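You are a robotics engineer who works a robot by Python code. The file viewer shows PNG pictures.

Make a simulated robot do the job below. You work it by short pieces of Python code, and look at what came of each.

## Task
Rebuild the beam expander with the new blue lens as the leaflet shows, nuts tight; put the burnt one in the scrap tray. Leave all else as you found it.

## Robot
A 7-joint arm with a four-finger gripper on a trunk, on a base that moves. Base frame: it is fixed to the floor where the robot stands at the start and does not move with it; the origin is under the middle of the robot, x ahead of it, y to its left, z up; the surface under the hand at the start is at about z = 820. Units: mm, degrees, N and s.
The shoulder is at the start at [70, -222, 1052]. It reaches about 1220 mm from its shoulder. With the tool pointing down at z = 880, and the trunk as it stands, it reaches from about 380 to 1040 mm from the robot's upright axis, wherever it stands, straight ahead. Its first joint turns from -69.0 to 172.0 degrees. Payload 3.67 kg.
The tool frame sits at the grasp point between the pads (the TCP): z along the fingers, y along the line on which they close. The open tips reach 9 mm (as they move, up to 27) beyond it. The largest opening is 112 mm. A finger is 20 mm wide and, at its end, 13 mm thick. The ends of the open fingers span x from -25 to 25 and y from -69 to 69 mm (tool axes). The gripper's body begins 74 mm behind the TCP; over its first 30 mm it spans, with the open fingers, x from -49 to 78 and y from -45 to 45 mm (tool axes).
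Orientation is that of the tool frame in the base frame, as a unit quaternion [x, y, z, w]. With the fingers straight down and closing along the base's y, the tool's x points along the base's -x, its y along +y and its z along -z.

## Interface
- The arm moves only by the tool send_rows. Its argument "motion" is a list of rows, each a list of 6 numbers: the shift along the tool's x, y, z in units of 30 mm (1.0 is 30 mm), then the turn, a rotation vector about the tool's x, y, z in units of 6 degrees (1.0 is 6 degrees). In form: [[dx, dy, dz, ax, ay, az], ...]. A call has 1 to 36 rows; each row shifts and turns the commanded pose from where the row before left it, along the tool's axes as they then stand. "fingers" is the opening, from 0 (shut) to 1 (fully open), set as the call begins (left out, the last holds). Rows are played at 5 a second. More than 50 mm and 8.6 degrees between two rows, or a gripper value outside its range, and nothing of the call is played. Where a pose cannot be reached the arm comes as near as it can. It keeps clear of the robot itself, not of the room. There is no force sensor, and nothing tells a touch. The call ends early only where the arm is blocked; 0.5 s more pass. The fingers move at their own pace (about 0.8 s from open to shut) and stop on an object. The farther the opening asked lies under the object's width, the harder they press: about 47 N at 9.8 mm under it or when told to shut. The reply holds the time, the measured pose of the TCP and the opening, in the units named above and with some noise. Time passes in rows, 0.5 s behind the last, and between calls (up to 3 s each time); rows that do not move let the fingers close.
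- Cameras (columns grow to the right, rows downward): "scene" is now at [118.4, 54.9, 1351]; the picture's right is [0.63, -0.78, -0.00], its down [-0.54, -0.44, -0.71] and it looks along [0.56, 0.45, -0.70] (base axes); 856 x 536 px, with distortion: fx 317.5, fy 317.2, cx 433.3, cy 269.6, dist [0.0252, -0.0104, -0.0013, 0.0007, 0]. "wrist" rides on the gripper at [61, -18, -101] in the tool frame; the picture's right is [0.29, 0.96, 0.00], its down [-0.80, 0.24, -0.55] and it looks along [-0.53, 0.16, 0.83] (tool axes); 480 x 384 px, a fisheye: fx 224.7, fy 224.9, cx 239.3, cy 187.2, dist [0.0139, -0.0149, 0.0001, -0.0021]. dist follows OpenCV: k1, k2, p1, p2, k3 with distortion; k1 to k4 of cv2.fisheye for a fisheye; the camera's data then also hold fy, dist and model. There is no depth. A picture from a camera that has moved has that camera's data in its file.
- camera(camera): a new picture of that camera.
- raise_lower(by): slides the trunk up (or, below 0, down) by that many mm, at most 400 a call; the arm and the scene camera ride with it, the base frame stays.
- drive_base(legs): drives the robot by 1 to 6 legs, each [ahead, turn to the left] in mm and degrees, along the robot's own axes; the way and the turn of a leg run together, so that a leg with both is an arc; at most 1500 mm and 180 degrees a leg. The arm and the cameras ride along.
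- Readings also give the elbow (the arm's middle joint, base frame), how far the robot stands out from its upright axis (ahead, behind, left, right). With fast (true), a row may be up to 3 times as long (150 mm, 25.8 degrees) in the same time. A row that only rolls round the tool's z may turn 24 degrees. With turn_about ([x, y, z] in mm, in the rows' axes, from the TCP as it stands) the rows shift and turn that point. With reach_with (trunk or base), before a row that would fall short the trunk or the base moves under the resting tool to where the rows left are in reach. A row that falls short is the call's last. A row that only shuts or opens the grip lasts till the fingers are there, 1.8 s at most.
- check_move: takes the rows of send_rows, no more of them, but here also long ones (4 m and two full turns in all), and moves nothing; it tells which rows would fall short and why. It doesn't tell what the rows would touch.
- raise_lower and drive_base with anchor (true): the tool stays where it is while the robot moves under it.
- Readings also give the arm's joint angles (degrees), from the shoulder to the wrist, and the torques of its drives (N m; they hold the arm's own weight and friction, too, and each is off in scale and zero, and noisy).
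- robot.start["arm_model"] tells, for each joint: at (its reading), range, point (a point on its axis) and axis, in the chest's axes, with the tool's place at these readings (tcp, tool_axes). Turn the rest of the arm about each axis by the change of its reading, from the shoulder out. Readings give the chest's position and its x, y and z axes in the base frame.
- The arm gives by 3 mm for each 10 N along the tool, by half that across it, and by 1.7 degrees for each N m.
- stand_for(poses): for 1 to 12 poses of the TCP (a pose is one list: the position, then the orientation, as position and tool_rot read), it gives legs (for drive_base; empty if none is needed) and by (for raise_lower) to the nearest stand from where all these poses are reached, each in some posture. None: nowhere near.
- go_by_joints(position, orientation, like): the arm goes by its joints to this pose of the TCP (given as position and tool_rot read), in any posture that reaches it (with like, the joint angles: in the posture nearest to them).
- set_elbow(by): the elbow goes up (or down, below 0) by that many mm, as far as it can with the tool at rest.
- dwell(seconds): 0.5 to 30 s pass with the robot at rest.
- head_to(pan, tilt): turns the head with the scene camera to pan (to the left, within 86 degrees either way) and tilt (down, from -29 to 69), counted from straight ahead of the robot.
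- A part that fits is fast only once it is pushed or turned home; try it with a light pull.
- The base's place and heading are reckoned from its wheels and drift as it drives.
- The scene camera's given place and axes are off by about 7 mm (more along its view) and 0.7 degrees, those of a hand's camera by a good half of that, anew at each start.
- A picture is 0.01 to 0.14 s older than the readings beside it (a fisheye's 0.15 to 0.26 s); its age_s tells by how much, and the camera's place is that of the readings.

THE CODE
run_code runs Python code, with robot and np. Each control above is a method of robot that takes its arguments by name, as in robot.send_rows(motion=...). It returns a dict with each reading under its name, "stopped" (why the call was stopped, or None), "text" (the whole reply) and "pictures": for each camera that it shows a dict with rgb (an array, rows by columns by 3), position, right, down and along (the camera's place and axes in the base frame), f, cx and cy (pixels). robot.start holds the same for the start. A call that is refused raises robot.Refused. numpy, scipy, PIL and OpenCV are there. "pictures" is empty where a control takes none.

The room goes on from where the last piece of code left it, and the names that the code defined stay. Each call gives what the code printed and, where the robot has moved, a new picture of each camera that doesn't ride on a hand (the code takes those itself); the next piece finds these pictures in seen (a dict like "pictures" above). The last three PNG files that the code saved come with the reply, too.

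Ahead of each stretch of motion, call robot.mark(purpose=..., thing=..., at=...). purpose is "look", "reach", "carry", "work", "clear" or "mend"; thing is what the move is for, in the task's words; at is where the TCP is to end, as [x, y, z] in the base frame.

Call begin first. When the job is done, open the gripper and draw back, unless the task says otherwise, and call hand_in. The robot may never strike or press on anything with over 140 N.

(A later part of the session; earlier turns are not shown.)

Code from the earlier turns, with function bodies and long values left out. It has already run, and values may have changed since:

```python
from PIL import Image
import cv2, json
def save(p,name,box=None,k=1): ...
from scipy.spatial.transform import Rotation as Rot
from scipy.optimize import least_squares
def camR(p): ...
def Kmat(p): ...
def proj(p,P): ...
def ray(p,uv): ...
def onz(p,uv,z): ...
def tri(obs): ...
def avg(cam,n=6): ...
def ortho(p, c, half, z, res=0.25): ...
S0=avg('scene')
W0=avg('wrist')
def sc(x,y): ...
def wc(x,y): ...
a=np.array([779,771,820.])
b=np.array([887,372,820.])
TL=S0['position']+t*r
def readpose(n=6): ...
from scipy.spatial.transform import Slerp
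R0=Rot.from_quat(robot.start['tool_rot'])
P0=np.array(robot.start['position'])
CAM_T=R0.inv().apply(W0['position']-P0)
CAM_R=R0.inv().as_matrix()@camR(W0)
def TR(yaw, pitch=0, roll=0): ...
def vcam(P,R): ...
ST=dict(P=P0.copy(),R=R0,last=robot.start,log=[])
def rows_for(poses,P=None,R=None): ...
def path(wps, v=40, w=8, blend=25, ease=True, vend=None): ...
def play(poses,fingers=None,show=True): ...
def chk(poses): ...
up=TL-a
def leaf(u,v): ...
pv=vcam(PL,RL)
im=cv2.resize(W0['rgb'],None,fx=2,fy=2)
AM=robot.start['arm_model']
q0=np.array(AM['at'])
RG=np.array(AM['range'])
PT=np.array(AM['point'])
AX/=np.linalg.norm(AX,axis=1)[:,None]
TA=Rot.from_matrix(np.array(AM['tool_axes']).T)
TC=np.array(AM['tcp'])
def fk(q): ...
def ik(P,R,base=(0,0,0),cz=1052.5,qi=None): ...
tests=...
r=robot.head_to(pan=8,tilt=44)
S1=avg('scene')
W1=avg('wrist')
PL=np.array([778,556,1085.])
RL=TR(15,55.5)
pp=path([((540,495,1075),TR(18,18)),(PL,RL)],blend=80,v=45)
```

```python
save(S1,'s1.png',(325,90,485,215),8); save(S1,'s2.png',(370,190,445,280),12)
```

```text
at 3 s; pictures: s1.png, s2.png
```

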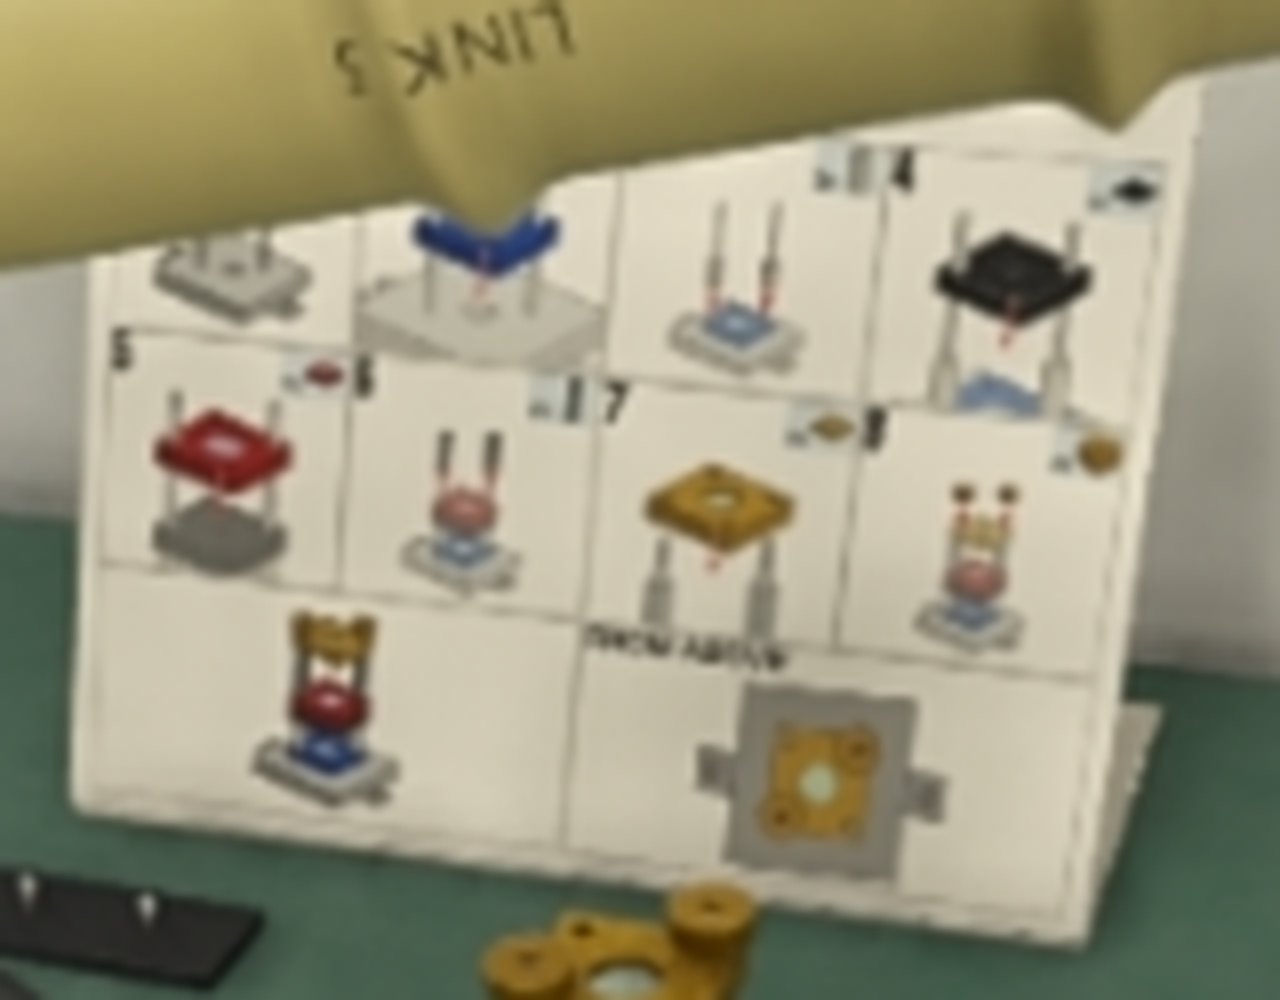

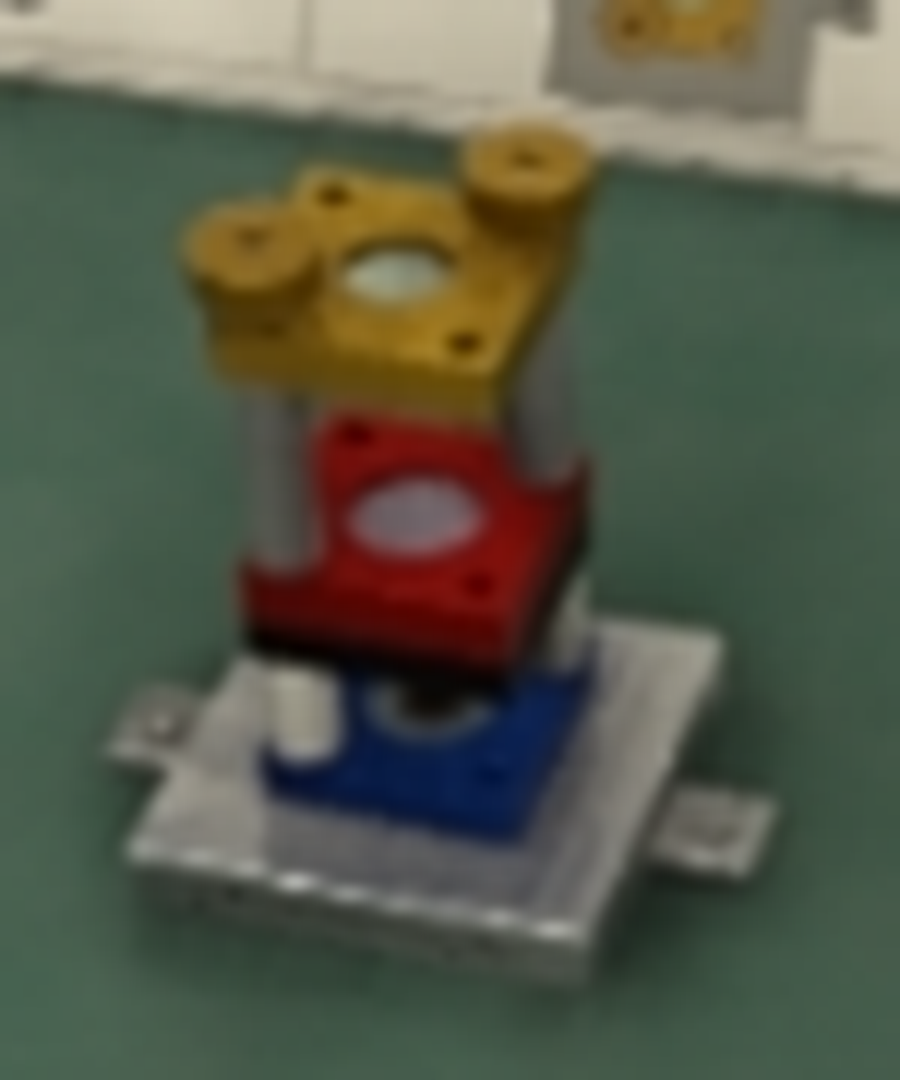

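```python
import matplotlib
matplotlib.use('Agg')
import matplotlib.pyplot as plt
def show(p,name,box,pts=None,lines=None,size=11,gamma=1,ax=None,step=10):
    own=ax is None
    if own: fig,ax=plt.subplots(figsize=(size,size*(box[3]-box[1])/(box[2]-box[0])),dpi=100)
    im=p['rgb'] if isinstance(p,dict) else p
    ax.imshow((im/255.)**gamma,interpolation='lanczos'); 
    if pts is not None: pts=np.array(pts); ax.plot(pts[:,0],pts[:,1],'m+',ms=7,mew=.8)
    for l in (lines or []): ax.plot(l[:,0],l[:,1],'-',c='c',lw=.6)
    ax.set_xticks(np.arange(np.ceil(box[0]/step)*step,box[2],step)); ax.set_yticks(np.arange(np.ceil(box[1]/step)*step,box[3],step))
    ax.set_xlim(box[0],box[2]); ax.set_ylim(box[3],box[1]); ax.tick_params(labelsize=7)
    if own: fig.tight_layout(pad=.2); fig.savefig(name); plt.close(fig)
tc=vcam([0,0,0],Rot.identity())
pads=np.array([[x,y,9] for y in (-56,56) for x in (25,5,-5,-25)],float)
print(proj(tc,pads))
show(W1,'a.png',(85,100,165,230),proj(tc,pads),size=7,gamma=.7); show(W1,'b.png',(290,155,390,285),proj(tc,pads),size=8.5,gamma=.7)
```

```text
Traceback (most recent call last):
  File "code9", line 2, in <module>
    import matplotlib
ModuleNotFoundError: No module named 'matplotlib'
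at 3 s; pictures: none, as the robot has not moved
```

```python
def zoom(p,box,k=8,pts=None,lines=None,gamma=1,step=10,col=(255,0,255)):
    im=p['rgb'] if isinstance(p,dict) else p
    x0,y0,x1,y1=[int(v) for v in box]
    M=np.array([[k,0,-x0*k],[0,k,-y0*k]],float)   # zoomed pixel = (uv - corner)*k
    z=cv2.warpAffine(im,M,(int((x1-x0)*k),int((y1-y0)*k)),flags=cv2.INTER_CUBIC)
    z=np.ascontiguousarray(((z/255.)**gamma*255).astype(np.uint8))
    for l in (lines or []):
        cv2.polylines(z,[np.round((l-[x0,y0])*k*16).astype(np.int32)],False,col,1,cv2.LINE_AA,4)
    for q in ([] if pts is None else pts):
        c=tuple(int(v) for v in np.round((np.array(q)-[x0,y0])*k)); cv2.drawMarker(z,c,(0,255,255),cv2.MARKER_CROSS,9,1)
    if step:
        for x in range(int(np.ceil(x0/step)*step),x1,step):
            X=int((x-x0)*k); cv2.line(z,(X,0),(X,6),(255,255,0)); cv2.putText(z,str(x),(X-10,17),0,.35,(255,255,0))
        for y in range(int(np.ceil(y0/step)*step),y1,step):
            Y=int((y-y0)*k); cv2.line(z,(0,Y),(6,Y),(255,255,0)); cv2.putText(z,str(y),(8,Y+4),0,.35,(255,255,0))
    return z
def out(z,name): Image.fromarray(z).save(name)
tc=vcam([0,0,0],Rot.identity())
pads=np.array([[x,y,9] for y in (-56,56) for x in (25,5,-5,-25)],float)
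print(proj(tc,pads))
out(zoom(W1,(80,100,170,230),8,proj(tc,pads),gamma=.7),'a.png'); out(zoom(W1,(290,160,390,290),8,proj(tc,pads),gamma=.7),'b.png')
```

```text
[[146.87 107.98]
 [142.84 142.28]
 [141.5  157.86]
 [139.87 185.74]
 [340.96 163.15]
 [325.89 190.17]
 [318.66 202.48]
 [305.07 224.65]]
at 3 s; pictures: a.png, b.png
```

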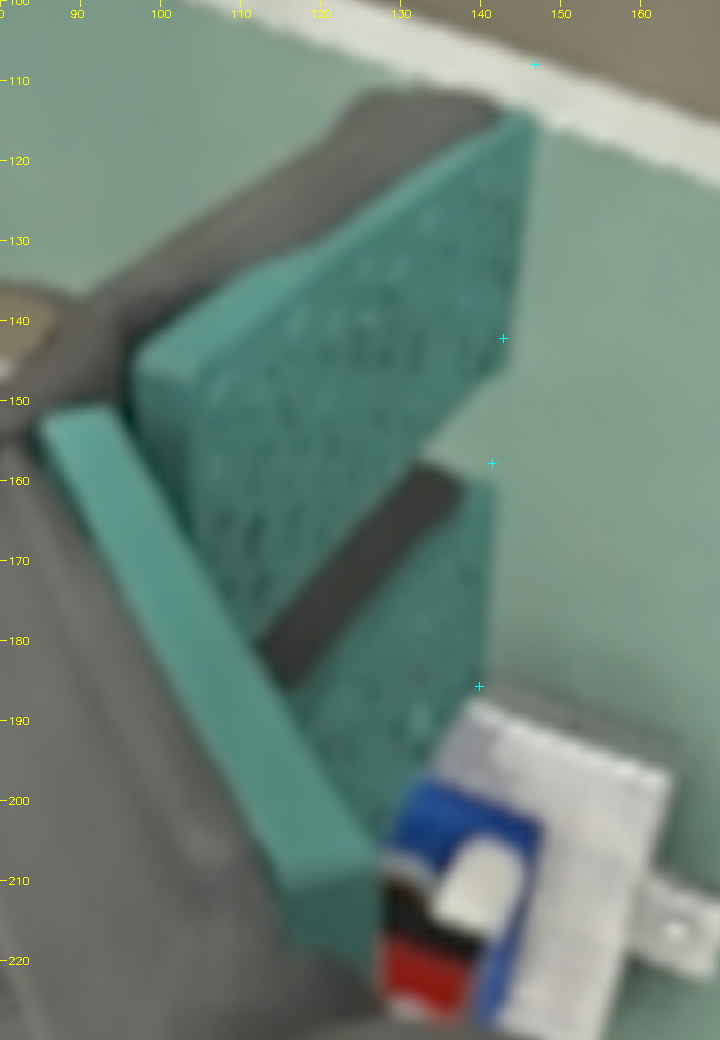

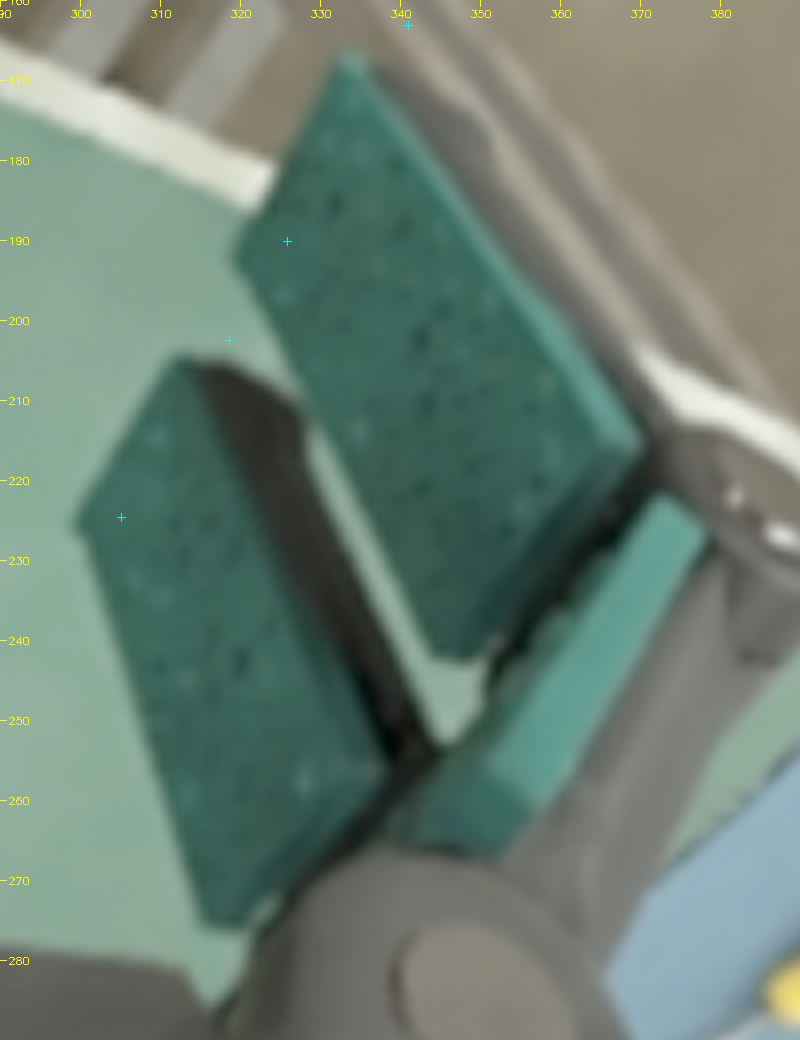

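```python
def s2(x,y): return (370+x/12-.5,190+y/12-.5)
for z in (960,965,970): print(z,onz(S1,[s2(252,243),s2(525,160)],z))
VIEWS={}
def snap(name,n=6):
    p=avg('wrist',n); r=ST['last']
    # pose of the tool behind this picture, from the camera's given place
    p['cmd']=(ST['P'].copy(),ST['R']); p['meas']=(np.array(r['position']),Rot.from_quat(r['tool_rot'])); p['open']=r['opening']; p['q']=r['joint angles']
    VIEWS[name]=p; return p
robot.mark(purpose='reach',thing='nuts',at=[605,400,1022])
pp=path([((500,425,1035),TR(17)),((605,400,1022),TR(15))],blend=60,v=45)
play(pp)
V=snap('v1'); save(V,'w.png',k=2.5)
```

```text
960 [[603.53 422.75 960.  ]
 [651.23 393.03 960.  ]]
965 [[597.42 418.11 965.  ]
 [644.51 388.76 965.  ]]
970 [[591.31 413.46 970.  ]
 [637.79 384.49 970.  ]]
t 5.6 cmd [ 605.  400. 1022.] err [-3.1  2.2 -0.1] rot [-0.03  0.23  0.17] open 111.9 
   q [114.8, 10.7, 79.7, 88.1, 114.8, 85.8, -100.9] tau [50.37, 3.91, 20.83, -9.0, 0.04, 0.44, -0.09] stopped None
at 6 s; pictures: scene, w.png
```

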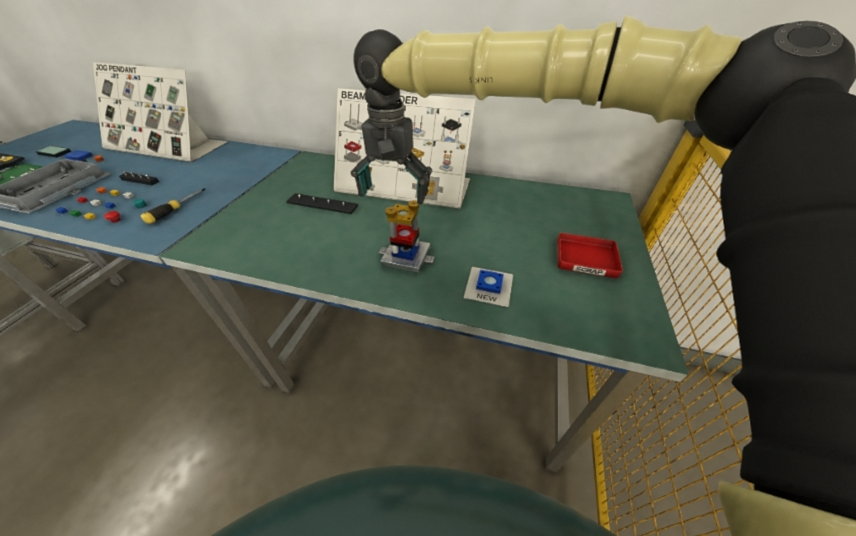

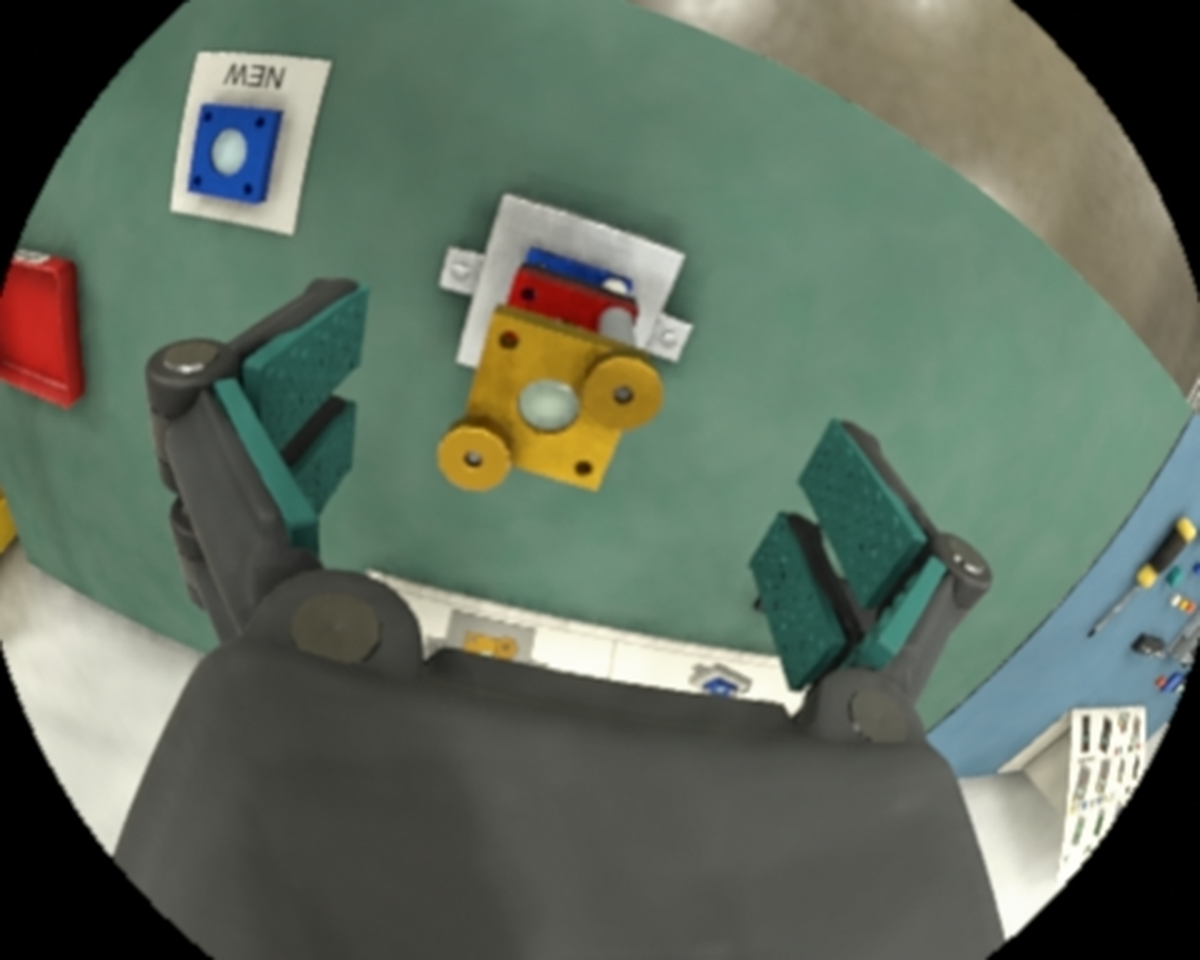

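```python
def toolpose(p,T=None,Rc=None):
    T=CAM_T if T is None else T; Rc=CAM_R if Rc is None else Rc
    R=Rot.from_matrix(camR(p)@Rc.T); return p['position']-R.apply(T),R
print(toolpose(V)[0],V['meas'][0],np.degrees((toolpose(V)[1]*V['cmd'][1].inv()).as_rotvec()))
print(toolpose(W1)[0],np.degrees((toolpose(W1)[1]*TR(20).inv()).as_rotvec()))
print(ST['last']['text'])
out(zoom(V,(165,70,285,205),9),'a.png')
out(zoom(V,(60,10,140,100),10),'b.png')
```

```text
[ 602.75  403.34 1023.02] [ 601.9  402.2 1021.9] [-0.14  0.19  0.31]
[ 382.21  448.75 1017.76] [ 0.02 -0.08  0.18]
time_s: 5.6
position: [601.9, 402.2, 1021.9]
tool_rot: [-0.132, 0.991, 0.0, -0.002]
opening: 111.9
joint angles: [114.8, 10.7, 79.7, 88.1, 114.8, 85.8, -100.9]
joint torques: [50.37, 3.91, 20.83, -9.0, 0.04, 0.44, -0.09]
elbow: [608.9, -79.4, 1262.5]
joints allow a turn about the tool's z of: [300.0, -70.0]
trunk travel left (down, up): [-500.0, 340.0]
robot x, y, heading: [-0.4, 3.5, 20.3]
stands out: [757.0, 280.0, 300.0, 361.0]
chest position: [1.1, -0.3, 1052.5]
chest axes: [[0.9388, 0.3443, -0.0002], [-0.3443, 0.9388, 0.0], [0.0002, 0.0001, 1.0]]
head pan, tilt: [8.1, 44.0]
at 6 s; pictures: a.png, b.png
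```

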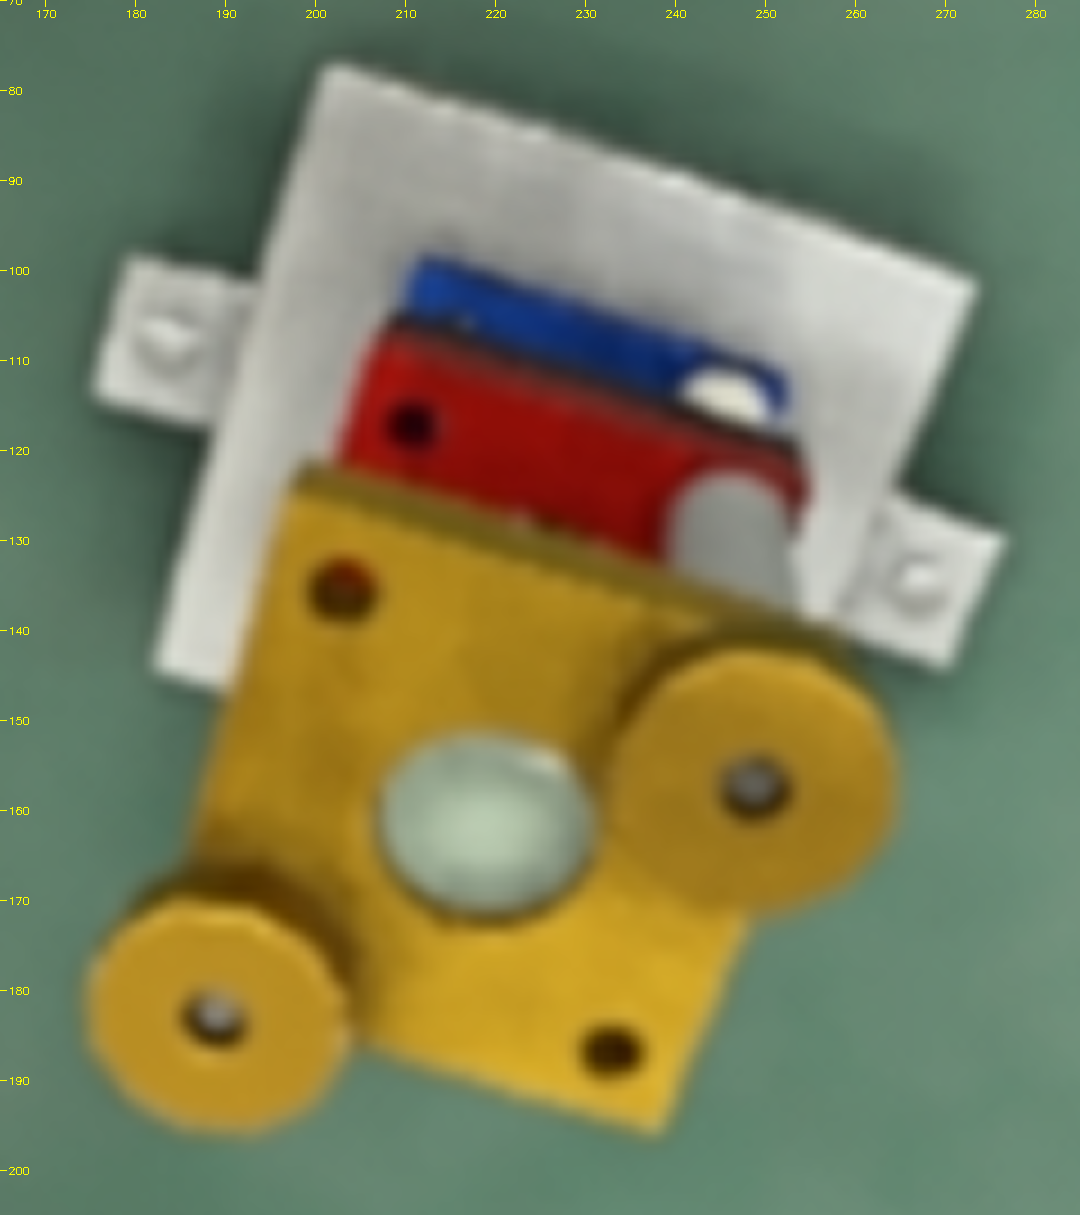

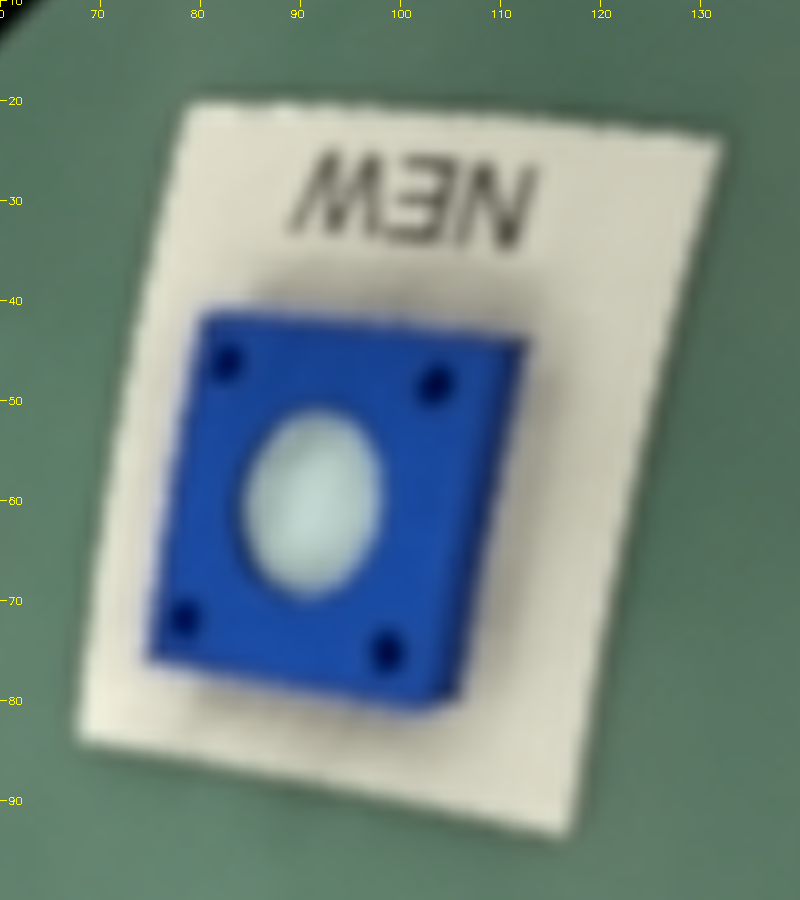

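```python
# stack-frame: a = away from robot, b = left
G0=dict(cx=632,cy=405,psi=15,zb=832,hb=48,g=19.5,w=27,zy=945,zr=885,zbl=844,zn=962,ts=60,zs=824, nx=625,ny=180,npsi=14,zN=832,
        px0=5.3,px1=24.7,pz=9,py=56)
def feat(n,G):
    k,*s=n
    if k in('nh','nc'):
        h=G['g'] if k=='nh' else G['w']
        return np.array([G['nx'],G['ny'],0])+Rot.from_euler('z',G['npsi'],degrees=True).apply([s[0]*h,s[1]*h,G['zN']])
    h,z={'base':(G['hb'],G['zb']),'yh':(G['g'],G['zy']),'yc':(G['w'],G['zy']),'rh':(G['g'],G['zr']),'bh':(G['g'],G['zbl']),'nut':(G['g'],G['zn']),'scr':(G['ts'],G['zs'])}[k]
    return np.array([G['cx'],G['cy'],0])+Rot.from_euler('z',G['psi'],degrees=True).apply([s[0]*h,s[1]*h,z])
OBS={}
def add(view,f,items): OBS.setdefault(view,[]).extend([(n,np.array(f(*xy),float)) for n,xy in items])
add('v1',lambda x,y:(165+x/9,70+y/9),[(('base',-1,-1),(322,62)),(('base',-1,1),(978,282)),(('base',1,-1),(151,668)),(('scr',0,-1),(168,341)),(('scr',0,1),(917,584)),(('yh',-1,-1),(343,592)),(('yh',1,1),(612,1050)),(('yc',-1,-1),(287,494)),(('yc',1,1),(661,1137)),(('nut',-1,1),(755,789)),(('nut',1,-1),(214,1018)),(('rh',-1,-1),(412,426))])
add('v1',lambda x,y:(60+x/10,10+y/10),[(('nh',-1,-1),(227,362)),(('nh',-1,1),(435,385)),(('nh',1,-1),(185,619)),(('nh',1,1),(388,652))])
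add('W0',lambda x,y:(219.5+x/8,149.5+y/8),[(('base',-1,-1),(258,148)),(('base',-1,1),(769,185)),(('base',1,-1),(207,556)),(('scr',0,-1),(168,335)),(('scr',0,1),(738,368)),(('bh',-1,-1),(402,330)),(('rh',-1,-1),(435,498)),(('yh',-1,-1),(483,753)),(('yh',1,1),(671,921)),(('nut',1,-1),(440,999))])
add('W0',lambda x,y:(49.5+x/6,99.5+y/6),[(('nh',-1,1),(616,338)),(('nh',1,1),(633,472))])
add('S1',s2,[(('nut',-1,1),(252,240)),(('nut',1,-1),(525,160)),(('yh',1,1),(333,194)),(('yh',-1,-1),(464,343)),(('rh',1,1),(355,433)),(('rh',-1,-1),(479,583)),(('bh',-1,-1),(490,776)),(('base',-1,1),(128,855)),(('base',-1,-1),(590,940)),(('base',1,-1),(722,636))])
VIEWS['W0']=W0; VIEWS['S1']=S1
PADOBS=[((1,-1,1),(147.5,115)),((1,-1,0),(143.6,145.5)),((-1,-1,0),(142,160.5)),((1,1,1),(332,167.5)),((1,1,0),(319,191.8)),((-1,1,0),(311.5,204.5)),((-1,1,1),(299.3,225.5))]
NOM_T=np.array([61,-18,-101.])
def mkcam(p,P,R,T,Rc):
    c=dict(p); M=R.as_matrix()@Rc; c['position']=np.array(P)+R.apply(T); c['right'],c['down'],c['along']=M.T; return c
def rv(d): return Rot.from_rotvec(np.radians(d))
def bundle(verbose=True):
    keys=list(G0); vs=list(OBS); nG=len(keys)
    TP={v:toolpose(VIEWS[v],NOM_T) for v in vs if VIEWS[v]['model']=='fisheye'}
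    def unpack(x):
        G=dict(zip(keys,x[:nG])); T=NOM_T+x[nG:nG+3]; Rc=rv(x[nG+3:nG+6]).as_matrix()@CAM_R; cams={}; tp={}
        for i,v in enumerate(vs):
            d=x[nG+6+6*i:nG+12+6*i]; p=VIEWS[v]
            if v in TP: tp[v]=(TP[v][0]+d[:3],rv(d[3:])*TP[v][1]); cams[v]=mkcam(p,*tp[v],T,Rc)
            else: cams[v]=mkcam(p,p['position']+d[:3],rv(d[3:]),np.zeros(3),camR(p))
        return G,T,Rc,cams,tp
    def f(x):
        G,T,Rc,cams,tp=unpack(x); res=[]
        for i,v in enumerate(vs):
            res.append((proj(cams[v],[feat(n,G) for n,_ in OBS[v]])-[u for _,u in OBS[v]]).ravel()/.3)
            d=x[nG+6+6*i:nG+12+6*i]
            res.append(d/([3,3,.8,.1,.1,.4] if v in('W0',) else [.7,.7,.7,.12,.12,.12] if v in TP else [6,6,6,.6,.6,.6]))
        c=mkcam(W0,[0,0,0],Rot.identity(),T,Rc)
        res.append((proj(c,[[s[0]*(G['px1'] if s[2] else G['px0']),s[1]*G['py'],G['pz']] for s,_ in PADOBS])-[u for _,u in PADOBS]).ravel()/.5)
        res.append(x[nG:nG+6]/[3,3,3,.35,.35,.35]); res.append([(G['px0']-5.3)/.5,(G['px1']-24.7)/.5,(G['pz']-9)/.7,(G['py']-56)/.3])
        res.append((x[:nG]-np.array([G0[k] for k in keys]))/30)
        return np.concatenate(res)
    s=least_squares(f,np.r_[[G0[k] for k in keys],np.zeros(6+6*len(vs))],loss='soft_l1')
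    G,T,Rc,cams,tp=unpack(s.x); sd=np.sqrt(np.diag(np.linalg.inv(s.jac.T@s.jac)))
    if verbose:
        print({k:(round(float(G[k]),2),round(float(sd[i]),2)) for i,k in enumerate(keys)}); print('cam',T,s.x[nG+3:nG+6],sd[nG:nG+6])
        for i,v in enumerate(vs):
            e=proj(cams[v],[feat(n,G) for n,_ in OBS[v]])-[u for _,u in OBS[v]]
            print(v,'d',s.x[nG+6+6*i:nG+12+6*i],'rms',e.std().round(2),'max',np.abs(e).max().round(2), 'vs cmd',(tp[v][0]-VIEWS[v]['cmd'][0],np.degrees((tp[v][1]*VIEWS[v]['cmd'][1].inv()).as_rotvec())) if 'cmd' in VIEWS[v] else '')
    return G,T,Rc,cams,tp
G,CT,CR,CAMS,TPS=bundle()
print(feat(('nut',-1,1),G),feat(('nut',1,-1),G))
print(onz(CAMS['v1'],[(165+608/9,70+790/9),(165+901/9,70+790/9)],G['zn']))
```

```text
{'cx': (627.36, 1.47), 'cy': (403.25, 0.93), 'psi': (12.86, 0.23), 'zb': (836.44, 3.73), 'hb': (49.32, 0.6), 'g': (19.75, 0.26), 'w': (27.49, 0.44), 'zy': (953.72, 2.48), 'zr': (897.48, 3.09), 'zbl': (848.59, 3.64), 'zn': (968.28, 2.34), 'ts': (61.17, 0.8), 'zs': (826.33, 3.9), 'nx': (637.59, 1.87), 'ny': (182.68, 2.42), 'npsi': (12.92, 0.5), 'zN': (833.55, 4.01), 'px0': (5.28, 0.2), 'px1': (24.33, 0.29), 'pz': (9.21, 0.74), 'py': (55.95, 0.3)}
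cam [  66.35  -17.49 -104.99] [-0.22  0.06 -0.51] [0.54 0.44 1.02 0.13 0.17 0.16]
v1 d [ 0.03 -0.13 -0.43  0.04 -0.   -0.  ] rms 0.19 max 0.71 vs cmd (array([-3.02,  3.58,  0.31]), array([-0.1 ,  0.18,  0.31]))
W0 d [-0.53  4.98  0.45  0.    0.    0.22] rms 0.27 max 1.19 vs cmd 
S1 d [-0.39 -0.62  4.68  0.03 -0.15 -0.28] rms 0.12 max 0.3 vs cmd 
[603.72 418.1  968.28] [651.01 388.39 968.28]
[[610.74 407.33 968.28]
 [596.91 428.98 968.28]]
at 6 s; pictures: none, as the robot has not moved
```

```python
V2=avg('wrist'); print(V2['position'],V['position'],V2['along'],V['along'])
def shift(p1,p2,box):
    g=[cv2.cvtColor(p['rgb'],cv2.COLOR_RGB2GRAY)[box[1]:box[3],box[0]:box[2]].astype(np.float32) for p in (p1,p2)]
    M=np.eye(2,3,dtype=np.float32); cc,M=cv2.findTransformECC(g[0],g[1],M,cv2.MOTION_TRANSLATION,(3,200,1e-6),None,3); return M[:,2]
print(shift(V,V2,(165,70,285,205)))
r=ST['last']; p,R,_=fk(np.array(r['joint angles'])); C=np.array(r['chest axes']).T; print(C@p+r['chest position'])
for i in range(4):
    p=robot.camera(camera='wrist')['pictures']['wrist']; print(p['position'],p['age_s'])
```

```text
[ 548.2  370.5 1124. ] [ 548.2  370.5 1124. ] [ 0.47  0.29 -0.83] [ 0.47  0.29 -0.83]
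[-0. -0.]
[ 602.93  402.27 1022.78]
[ 548.2  370.5 1124. ] 0.165
[ 548.2  370.5 1124. ] 0.165
[ 548.2  370.5 1124. ] 0.165
[ 548.2  370.5 1124. ] 0.165
at 6 s; pictures: none, as the robot has not moved
```

```python
def rows_for(poses,P=None,R=None):
    P=ST['P'].copy() if P is None else P; R=ST['R'] if R is None else R; rows=[]
    for Pn,Rn in poses:
        d=R.inv().apply(np.array(Pn)-P)/30; a=np.degrees((R.inv()*Rn).as_rotvec())/6
        rows.append([float(x)+0. for x in np.round(np.r_[d,a],6)]); P=np.array(Pn,float); R=Rn
    return rows
def roll(deg,start=None,w=23):
    P,R=(ST['P'].copy(),ST['R']) if start is None else start
    n=int(np.ceil(abs(deg)/w))+1; sp=np.ones(n); sp[0]=.5; sp[-1]=.5
    return [(P,R*Rot.from_euler('z',a,degrees=True)) for a in np.cumsum(sp)/sp.sum()*deg]
OFF=np.array([-2.7,3.0,0.4])
A=feat(('nut',-1,1),G); 
tgt=np.array([A[0],A[1],1012])-OFF
pp=path([(tgt,TR(15-15))],ease=False); pp+=roll(240,pp[-1]); print(len(pp),chk(pp))
robot.mark(purpose='reach',thing='near nut',at=[604,418,1012])
play(pp,fingers=48)
V=snap('v2'); print(toolpose(V,NOM_T)[0]-ST['P']); save(V,'w.png',k=2.5)
```

```text
14 every row is in reach
t 9.5 cmd [ 606.42  415.1  1011.6 ] err [-0.42  0.5  -0.2 ] rot [0.07 0.35 0.16] open 48.6 
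   q [141.4, -6.9, 40.7, 86.5, 157.7, 61.0, 128.4] tau [43.14, 14.12, 10.1, -16.08, 0.11, 0.36, -0.22] stopped None
[-0.73  0.86 -0.09]
at 10 s; pictures: scene, w.png
```

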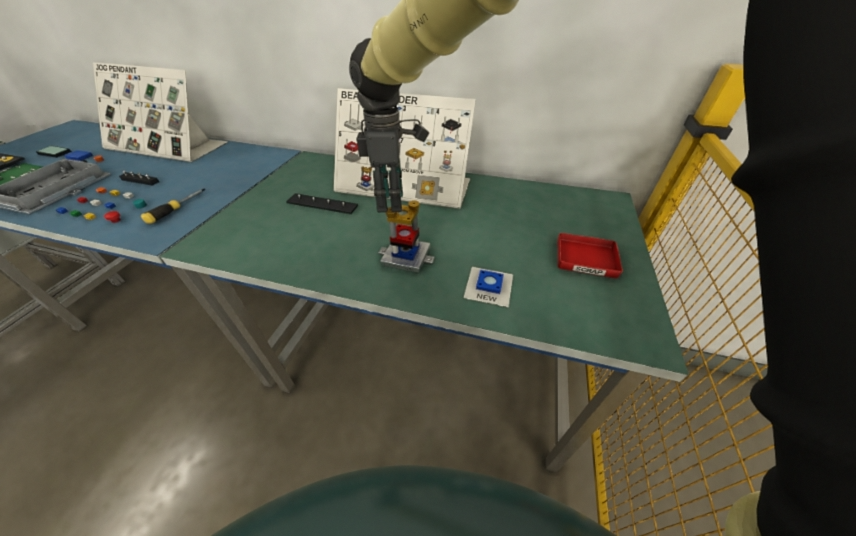

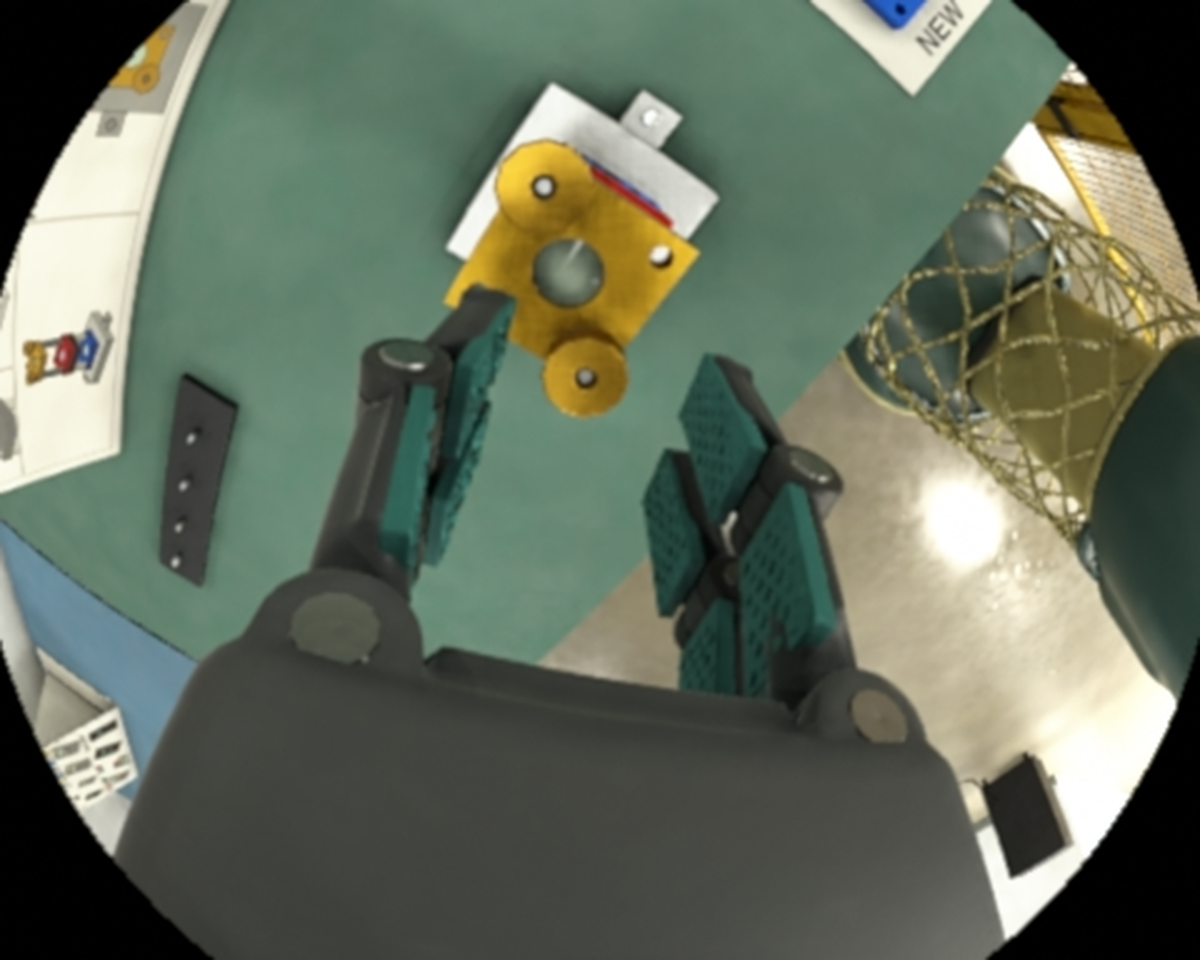

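```python
print(ST['last']['text'])
fs=[('base',-1,-1),('base',1,-1),('base',1,1),('scr',0,-1),('yh',-1,-1),('yc',-1,-1),('yc',1,1),('nut',-1,1),('nut',1,-1)]
c=mkcam(V,*toolpose(V,NOM_T),CT,CR)
out(zoom(V,(170,25,300,175),8,proj(c,[feat(n,G) for n in fs])),'a.png')
out(zoom(V,(150,105,345,290),6,gamma=.7),'b.png')
S2=avg('scene'); out(zoom(S2,(345,95,445,280),6,gamma=.7),'c.png')
```

```text
time_s: 9.5
position: [606.0, 415.6, 1011.4]
tool_rot: [0.867, -0.499, -0.003, 0.001]
opening: 48.6
joint angles: [141.4, -6.9, 40.7, 86.5, 157.7, 61.0, 128.4]
joint torques: [43.14, 14.12, 10.1, -16.08, 0.11, 0.36, -0.22]
elbow: [433.5, 13.1, 1436.0]
joints allow a turn about the tool's z of: [40.0, -330.0]
trunk travel left (down, up): [-500.0, 340.0]
robot x, y, heading: [-0.4, 3.4, 20.3]
stands out: [779.0, 280.0, 300.0, 300.0]
chest position: [1.4, -0.6, 1052.7]
chest axes: [[0.9388, 0.3444, -0.0004], [-0.3444, 0.9388, 0.0004], [0.0005, -0.0002, 1.0]]
head pan, tilt: [8.1, 44.0]
at 10 s; pictures: a.png, b.png, c.png
```

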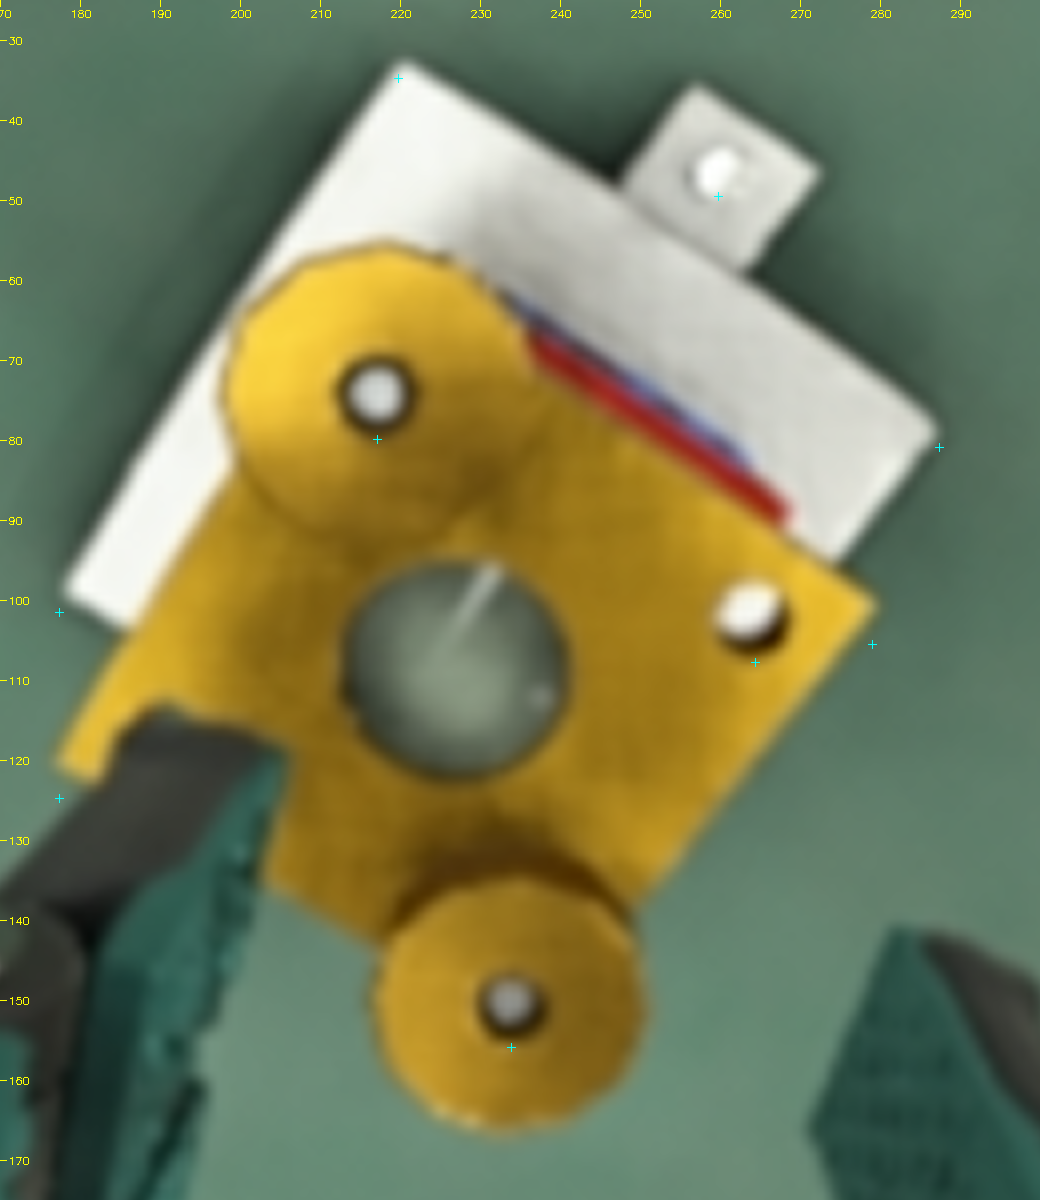

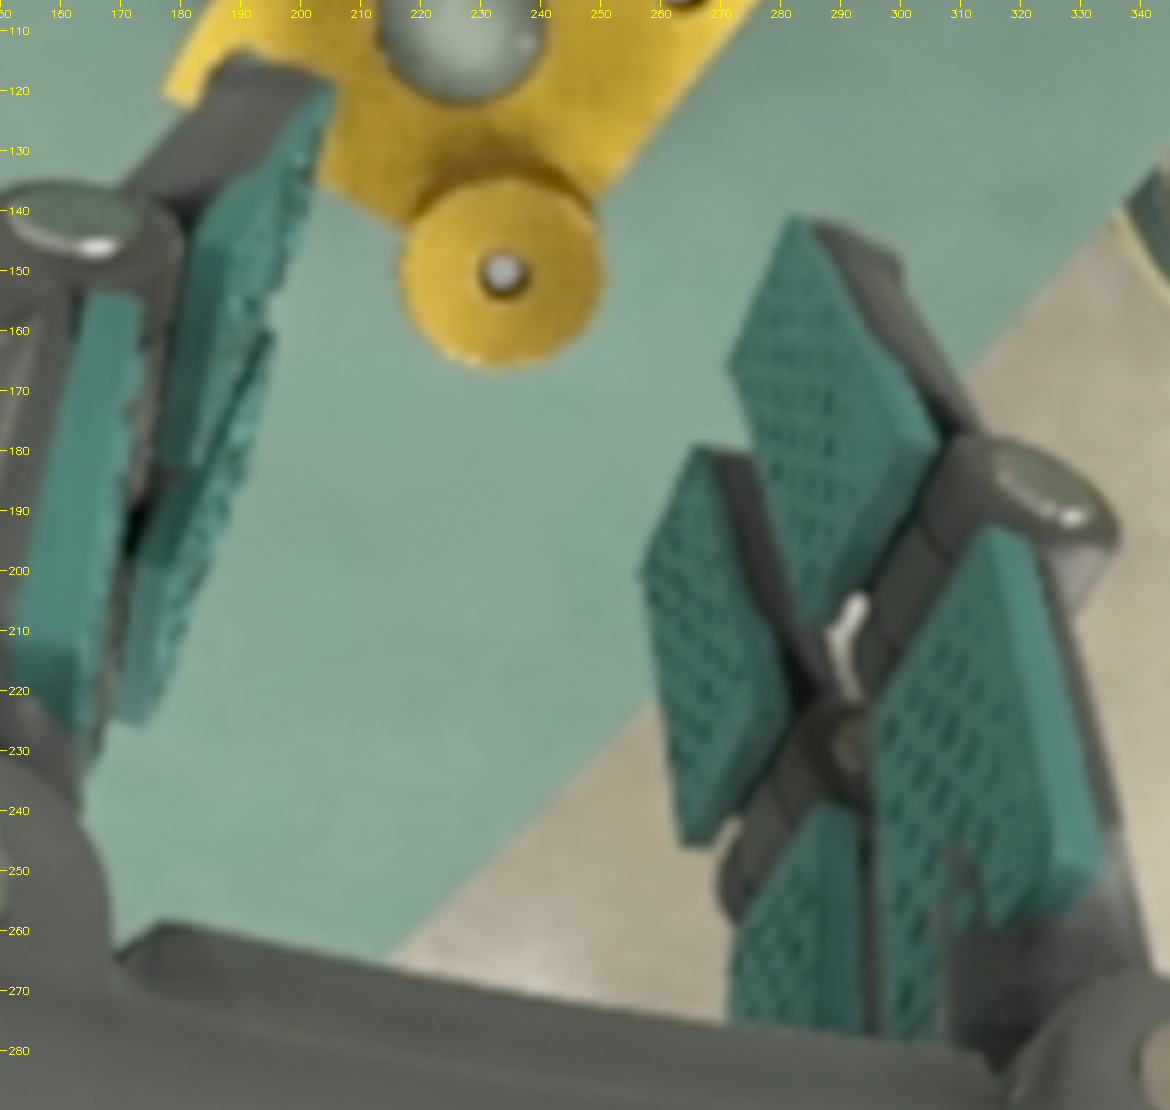

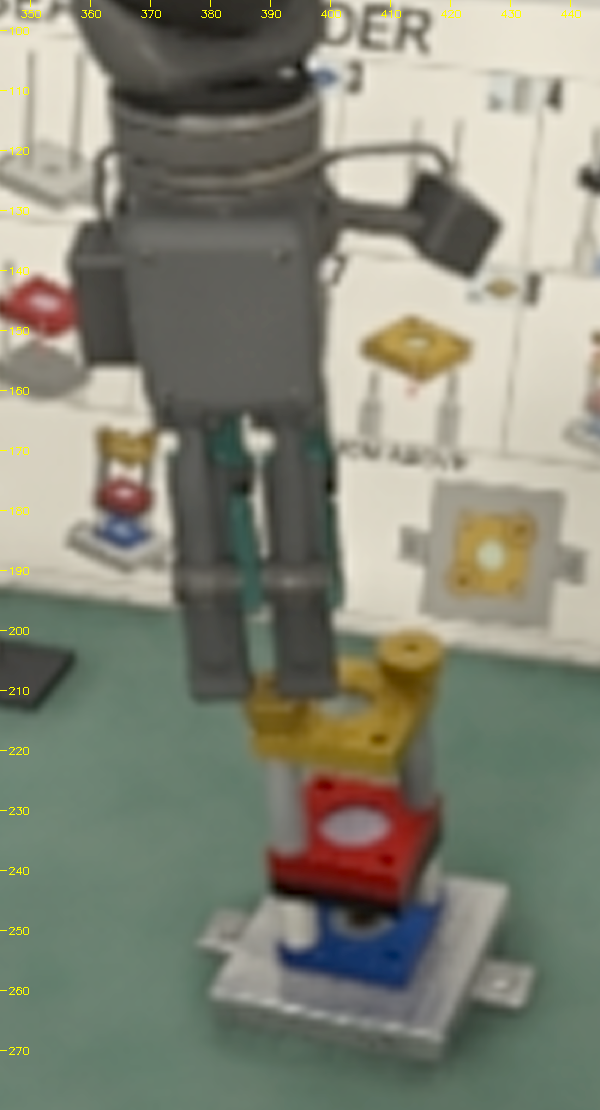

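```python
add('v2',lambda x,y:(170+x/8,25+y/8),[(('base',1,-1),(402,58)),(('base',-1,-1),(942,428)),(('base',1,1),(62,594)),(('scr',0,-1),(721,175)),(('yh',-1,-1),(752,618)),(('yc',-1,-1),(879,603)),(('yc',1,1),(53,768)),(('nut',1,-1),(378,394)),(('nut',-1,1),(512,1006))])
G,CT,CR,CAMS,TPS=bundle()
print(feat(('nut',-1,1),G),feat(('nut',1,-1),G),TPS['v2'][0])
def tcam(): return mkcam(W0,[0,0,0],Rot.identity(),CT,CR)
def onplane(c,uv,axis,val):
    r=ray(c,uv); t=(val-c['position'][axis])/r[:,axis]; return c['position']+r*t[:,None]
f=lambda x,y:(150+x/6,105+y/6)
print('right pad tips',onplane(tcam(),[f(792,218),f(727,368),f(695,447),f(640,570),f(683,845)],1,24.3))
print('left tip',onplane(tcam(),[f(337,90)],0,G['px1']),'right tip',onplane(tcam(),[f(792,218)],0,G['px1']))
print('prox pad',onplane(tcam(),[f(995,528),f(1057,868),f(138,297),f(78,650)],0,G['px1']))
```

```text
{'cx': (629.26, 0.72), 'cy': (402.37, 1.4), 'psi': (12.88, 0.2), 'zb': (831.86, 2.68), 'hb': (49.95, 0.47), 'g': (19.97, 0.19), 'w': (28.2, 0.3), 'zy': (950.69, 1.74), 'zr': (893.67, 2.19), 'zbl': (844.12, 2.63), 'zn': (965.4, 1.64), 'ts': (62.09, 0.63), 'zs': (821.45, 2.83), 'nx': (639.39, 1.24), 'ny': (179.03, 2.33), 'npsi': (12.94, 0.5), 'zN': (829.56, 3.06), 'px0': (5.25, 0.2), 'px1': (24.21, 0.31), 'pz': (9.21, 0.74), 'py': (55.74, 0.4)}
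cam [  65.9   -17.11 -104.67] [-0.1   0.14 -0.47] [0.59 0.43 1.13 0.12 0.14 0.16]
v1 d [ 0.53 -1.54 -0.63  0.12 -0.04  0.03] rms 0.22 max 0.8 vs cmd (array([-2.52,  2.18,  0.11]), array([-0.02,  0.15,  0.34]))
W0 d [-1.01  2.7   0.26  0.01  0.    0.26] rms 0.29 max 1.31 vs cmd 
S1 d [-3.25 -4.01  7.41 -0.09 -0.05 -0.31] rms 0.13 max 0.36 vs cmd 
v2 d [-0.38  1.01  0.22 -0.   -0.13 -0.04] rms 0.27 max 0.79 vs cmd (array([-1.12,  1.87,  0.13]), array([0.1 , 0.04, 0.13]))
[605.35 417.38 965.4 ] [653.17 387.35 965.4 ] [ 605.3   416.98 1011.73]
right pad tips [[ 24.22  24.3   25.66]
 [  5.17  24.3   26.16]
 [ -5.16  24.3   25.5 ]
 [-23.78  24.3   25.99]
 [-20.71  24.3  -20.84]]
left tip [[ 24.21 -24.24  24.04]] right tip [[24.21 24.3  25.67]]
prox pad [[ 24.21  30.8  -28.02]
 [ 24.21  24.24 -61.53]
 [ 24.21 -30.76 -27.78]
 [ 24.21 -25.29 -60.75]]
at 10 s; pictures: none, as the robot has not moved
```

```python
A=feat(('nut',-1,1),G); B=feat(('nut',1,-1),G)
def grip(mm): 
    r=robot.send_rows(motion=[[0,0,0,0,0,0]],fingers=float(mm)/112); ST['last']=r
    print('t',r['time_s'],'grip err',np.array(r['position'])-ST['P'],'open',r['opening'],'tau',r['joint torques'],r['stopped']); return r
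robot.mark(purpose='reach',thing='near nut',at=[605,417,982])
P=np.array([606.0,416.3,982.0])
play(path([(P,ST['R']*Rot.from_euler('z',24,degrees=True))],v=15),fingers=42)
V=snap('v3'); print(toolpose(V,NOM_T)[0]-ST['P'])
c=mkcam(V,*toolpose(V,NOM_T),CT,CR)
axis=proj(tcam(),[[0,0,z] for z in (0,10,16.6,27)])
out(zoom(V,(150,40,330,240),5.5,proj(c,[feat(n,G) for n in fs]),[axis]),'a.png')
```

```text
t 10.9 cmd [606.  416.3 982. ] err [-1.7  1.9  0.9] rot [-0.09  0.24  0.08] open 42.3 
   q [138.1, -5.6, 42.9, 87.4, 152.6, 59.8, 156.0] tau [45.01, 13.83, 10.72, -15.22, 0.14, 0.34, -0.18] stopped None
[-1.34  1.53  0.12]
at 11 s; pictures: scene, a.png
```

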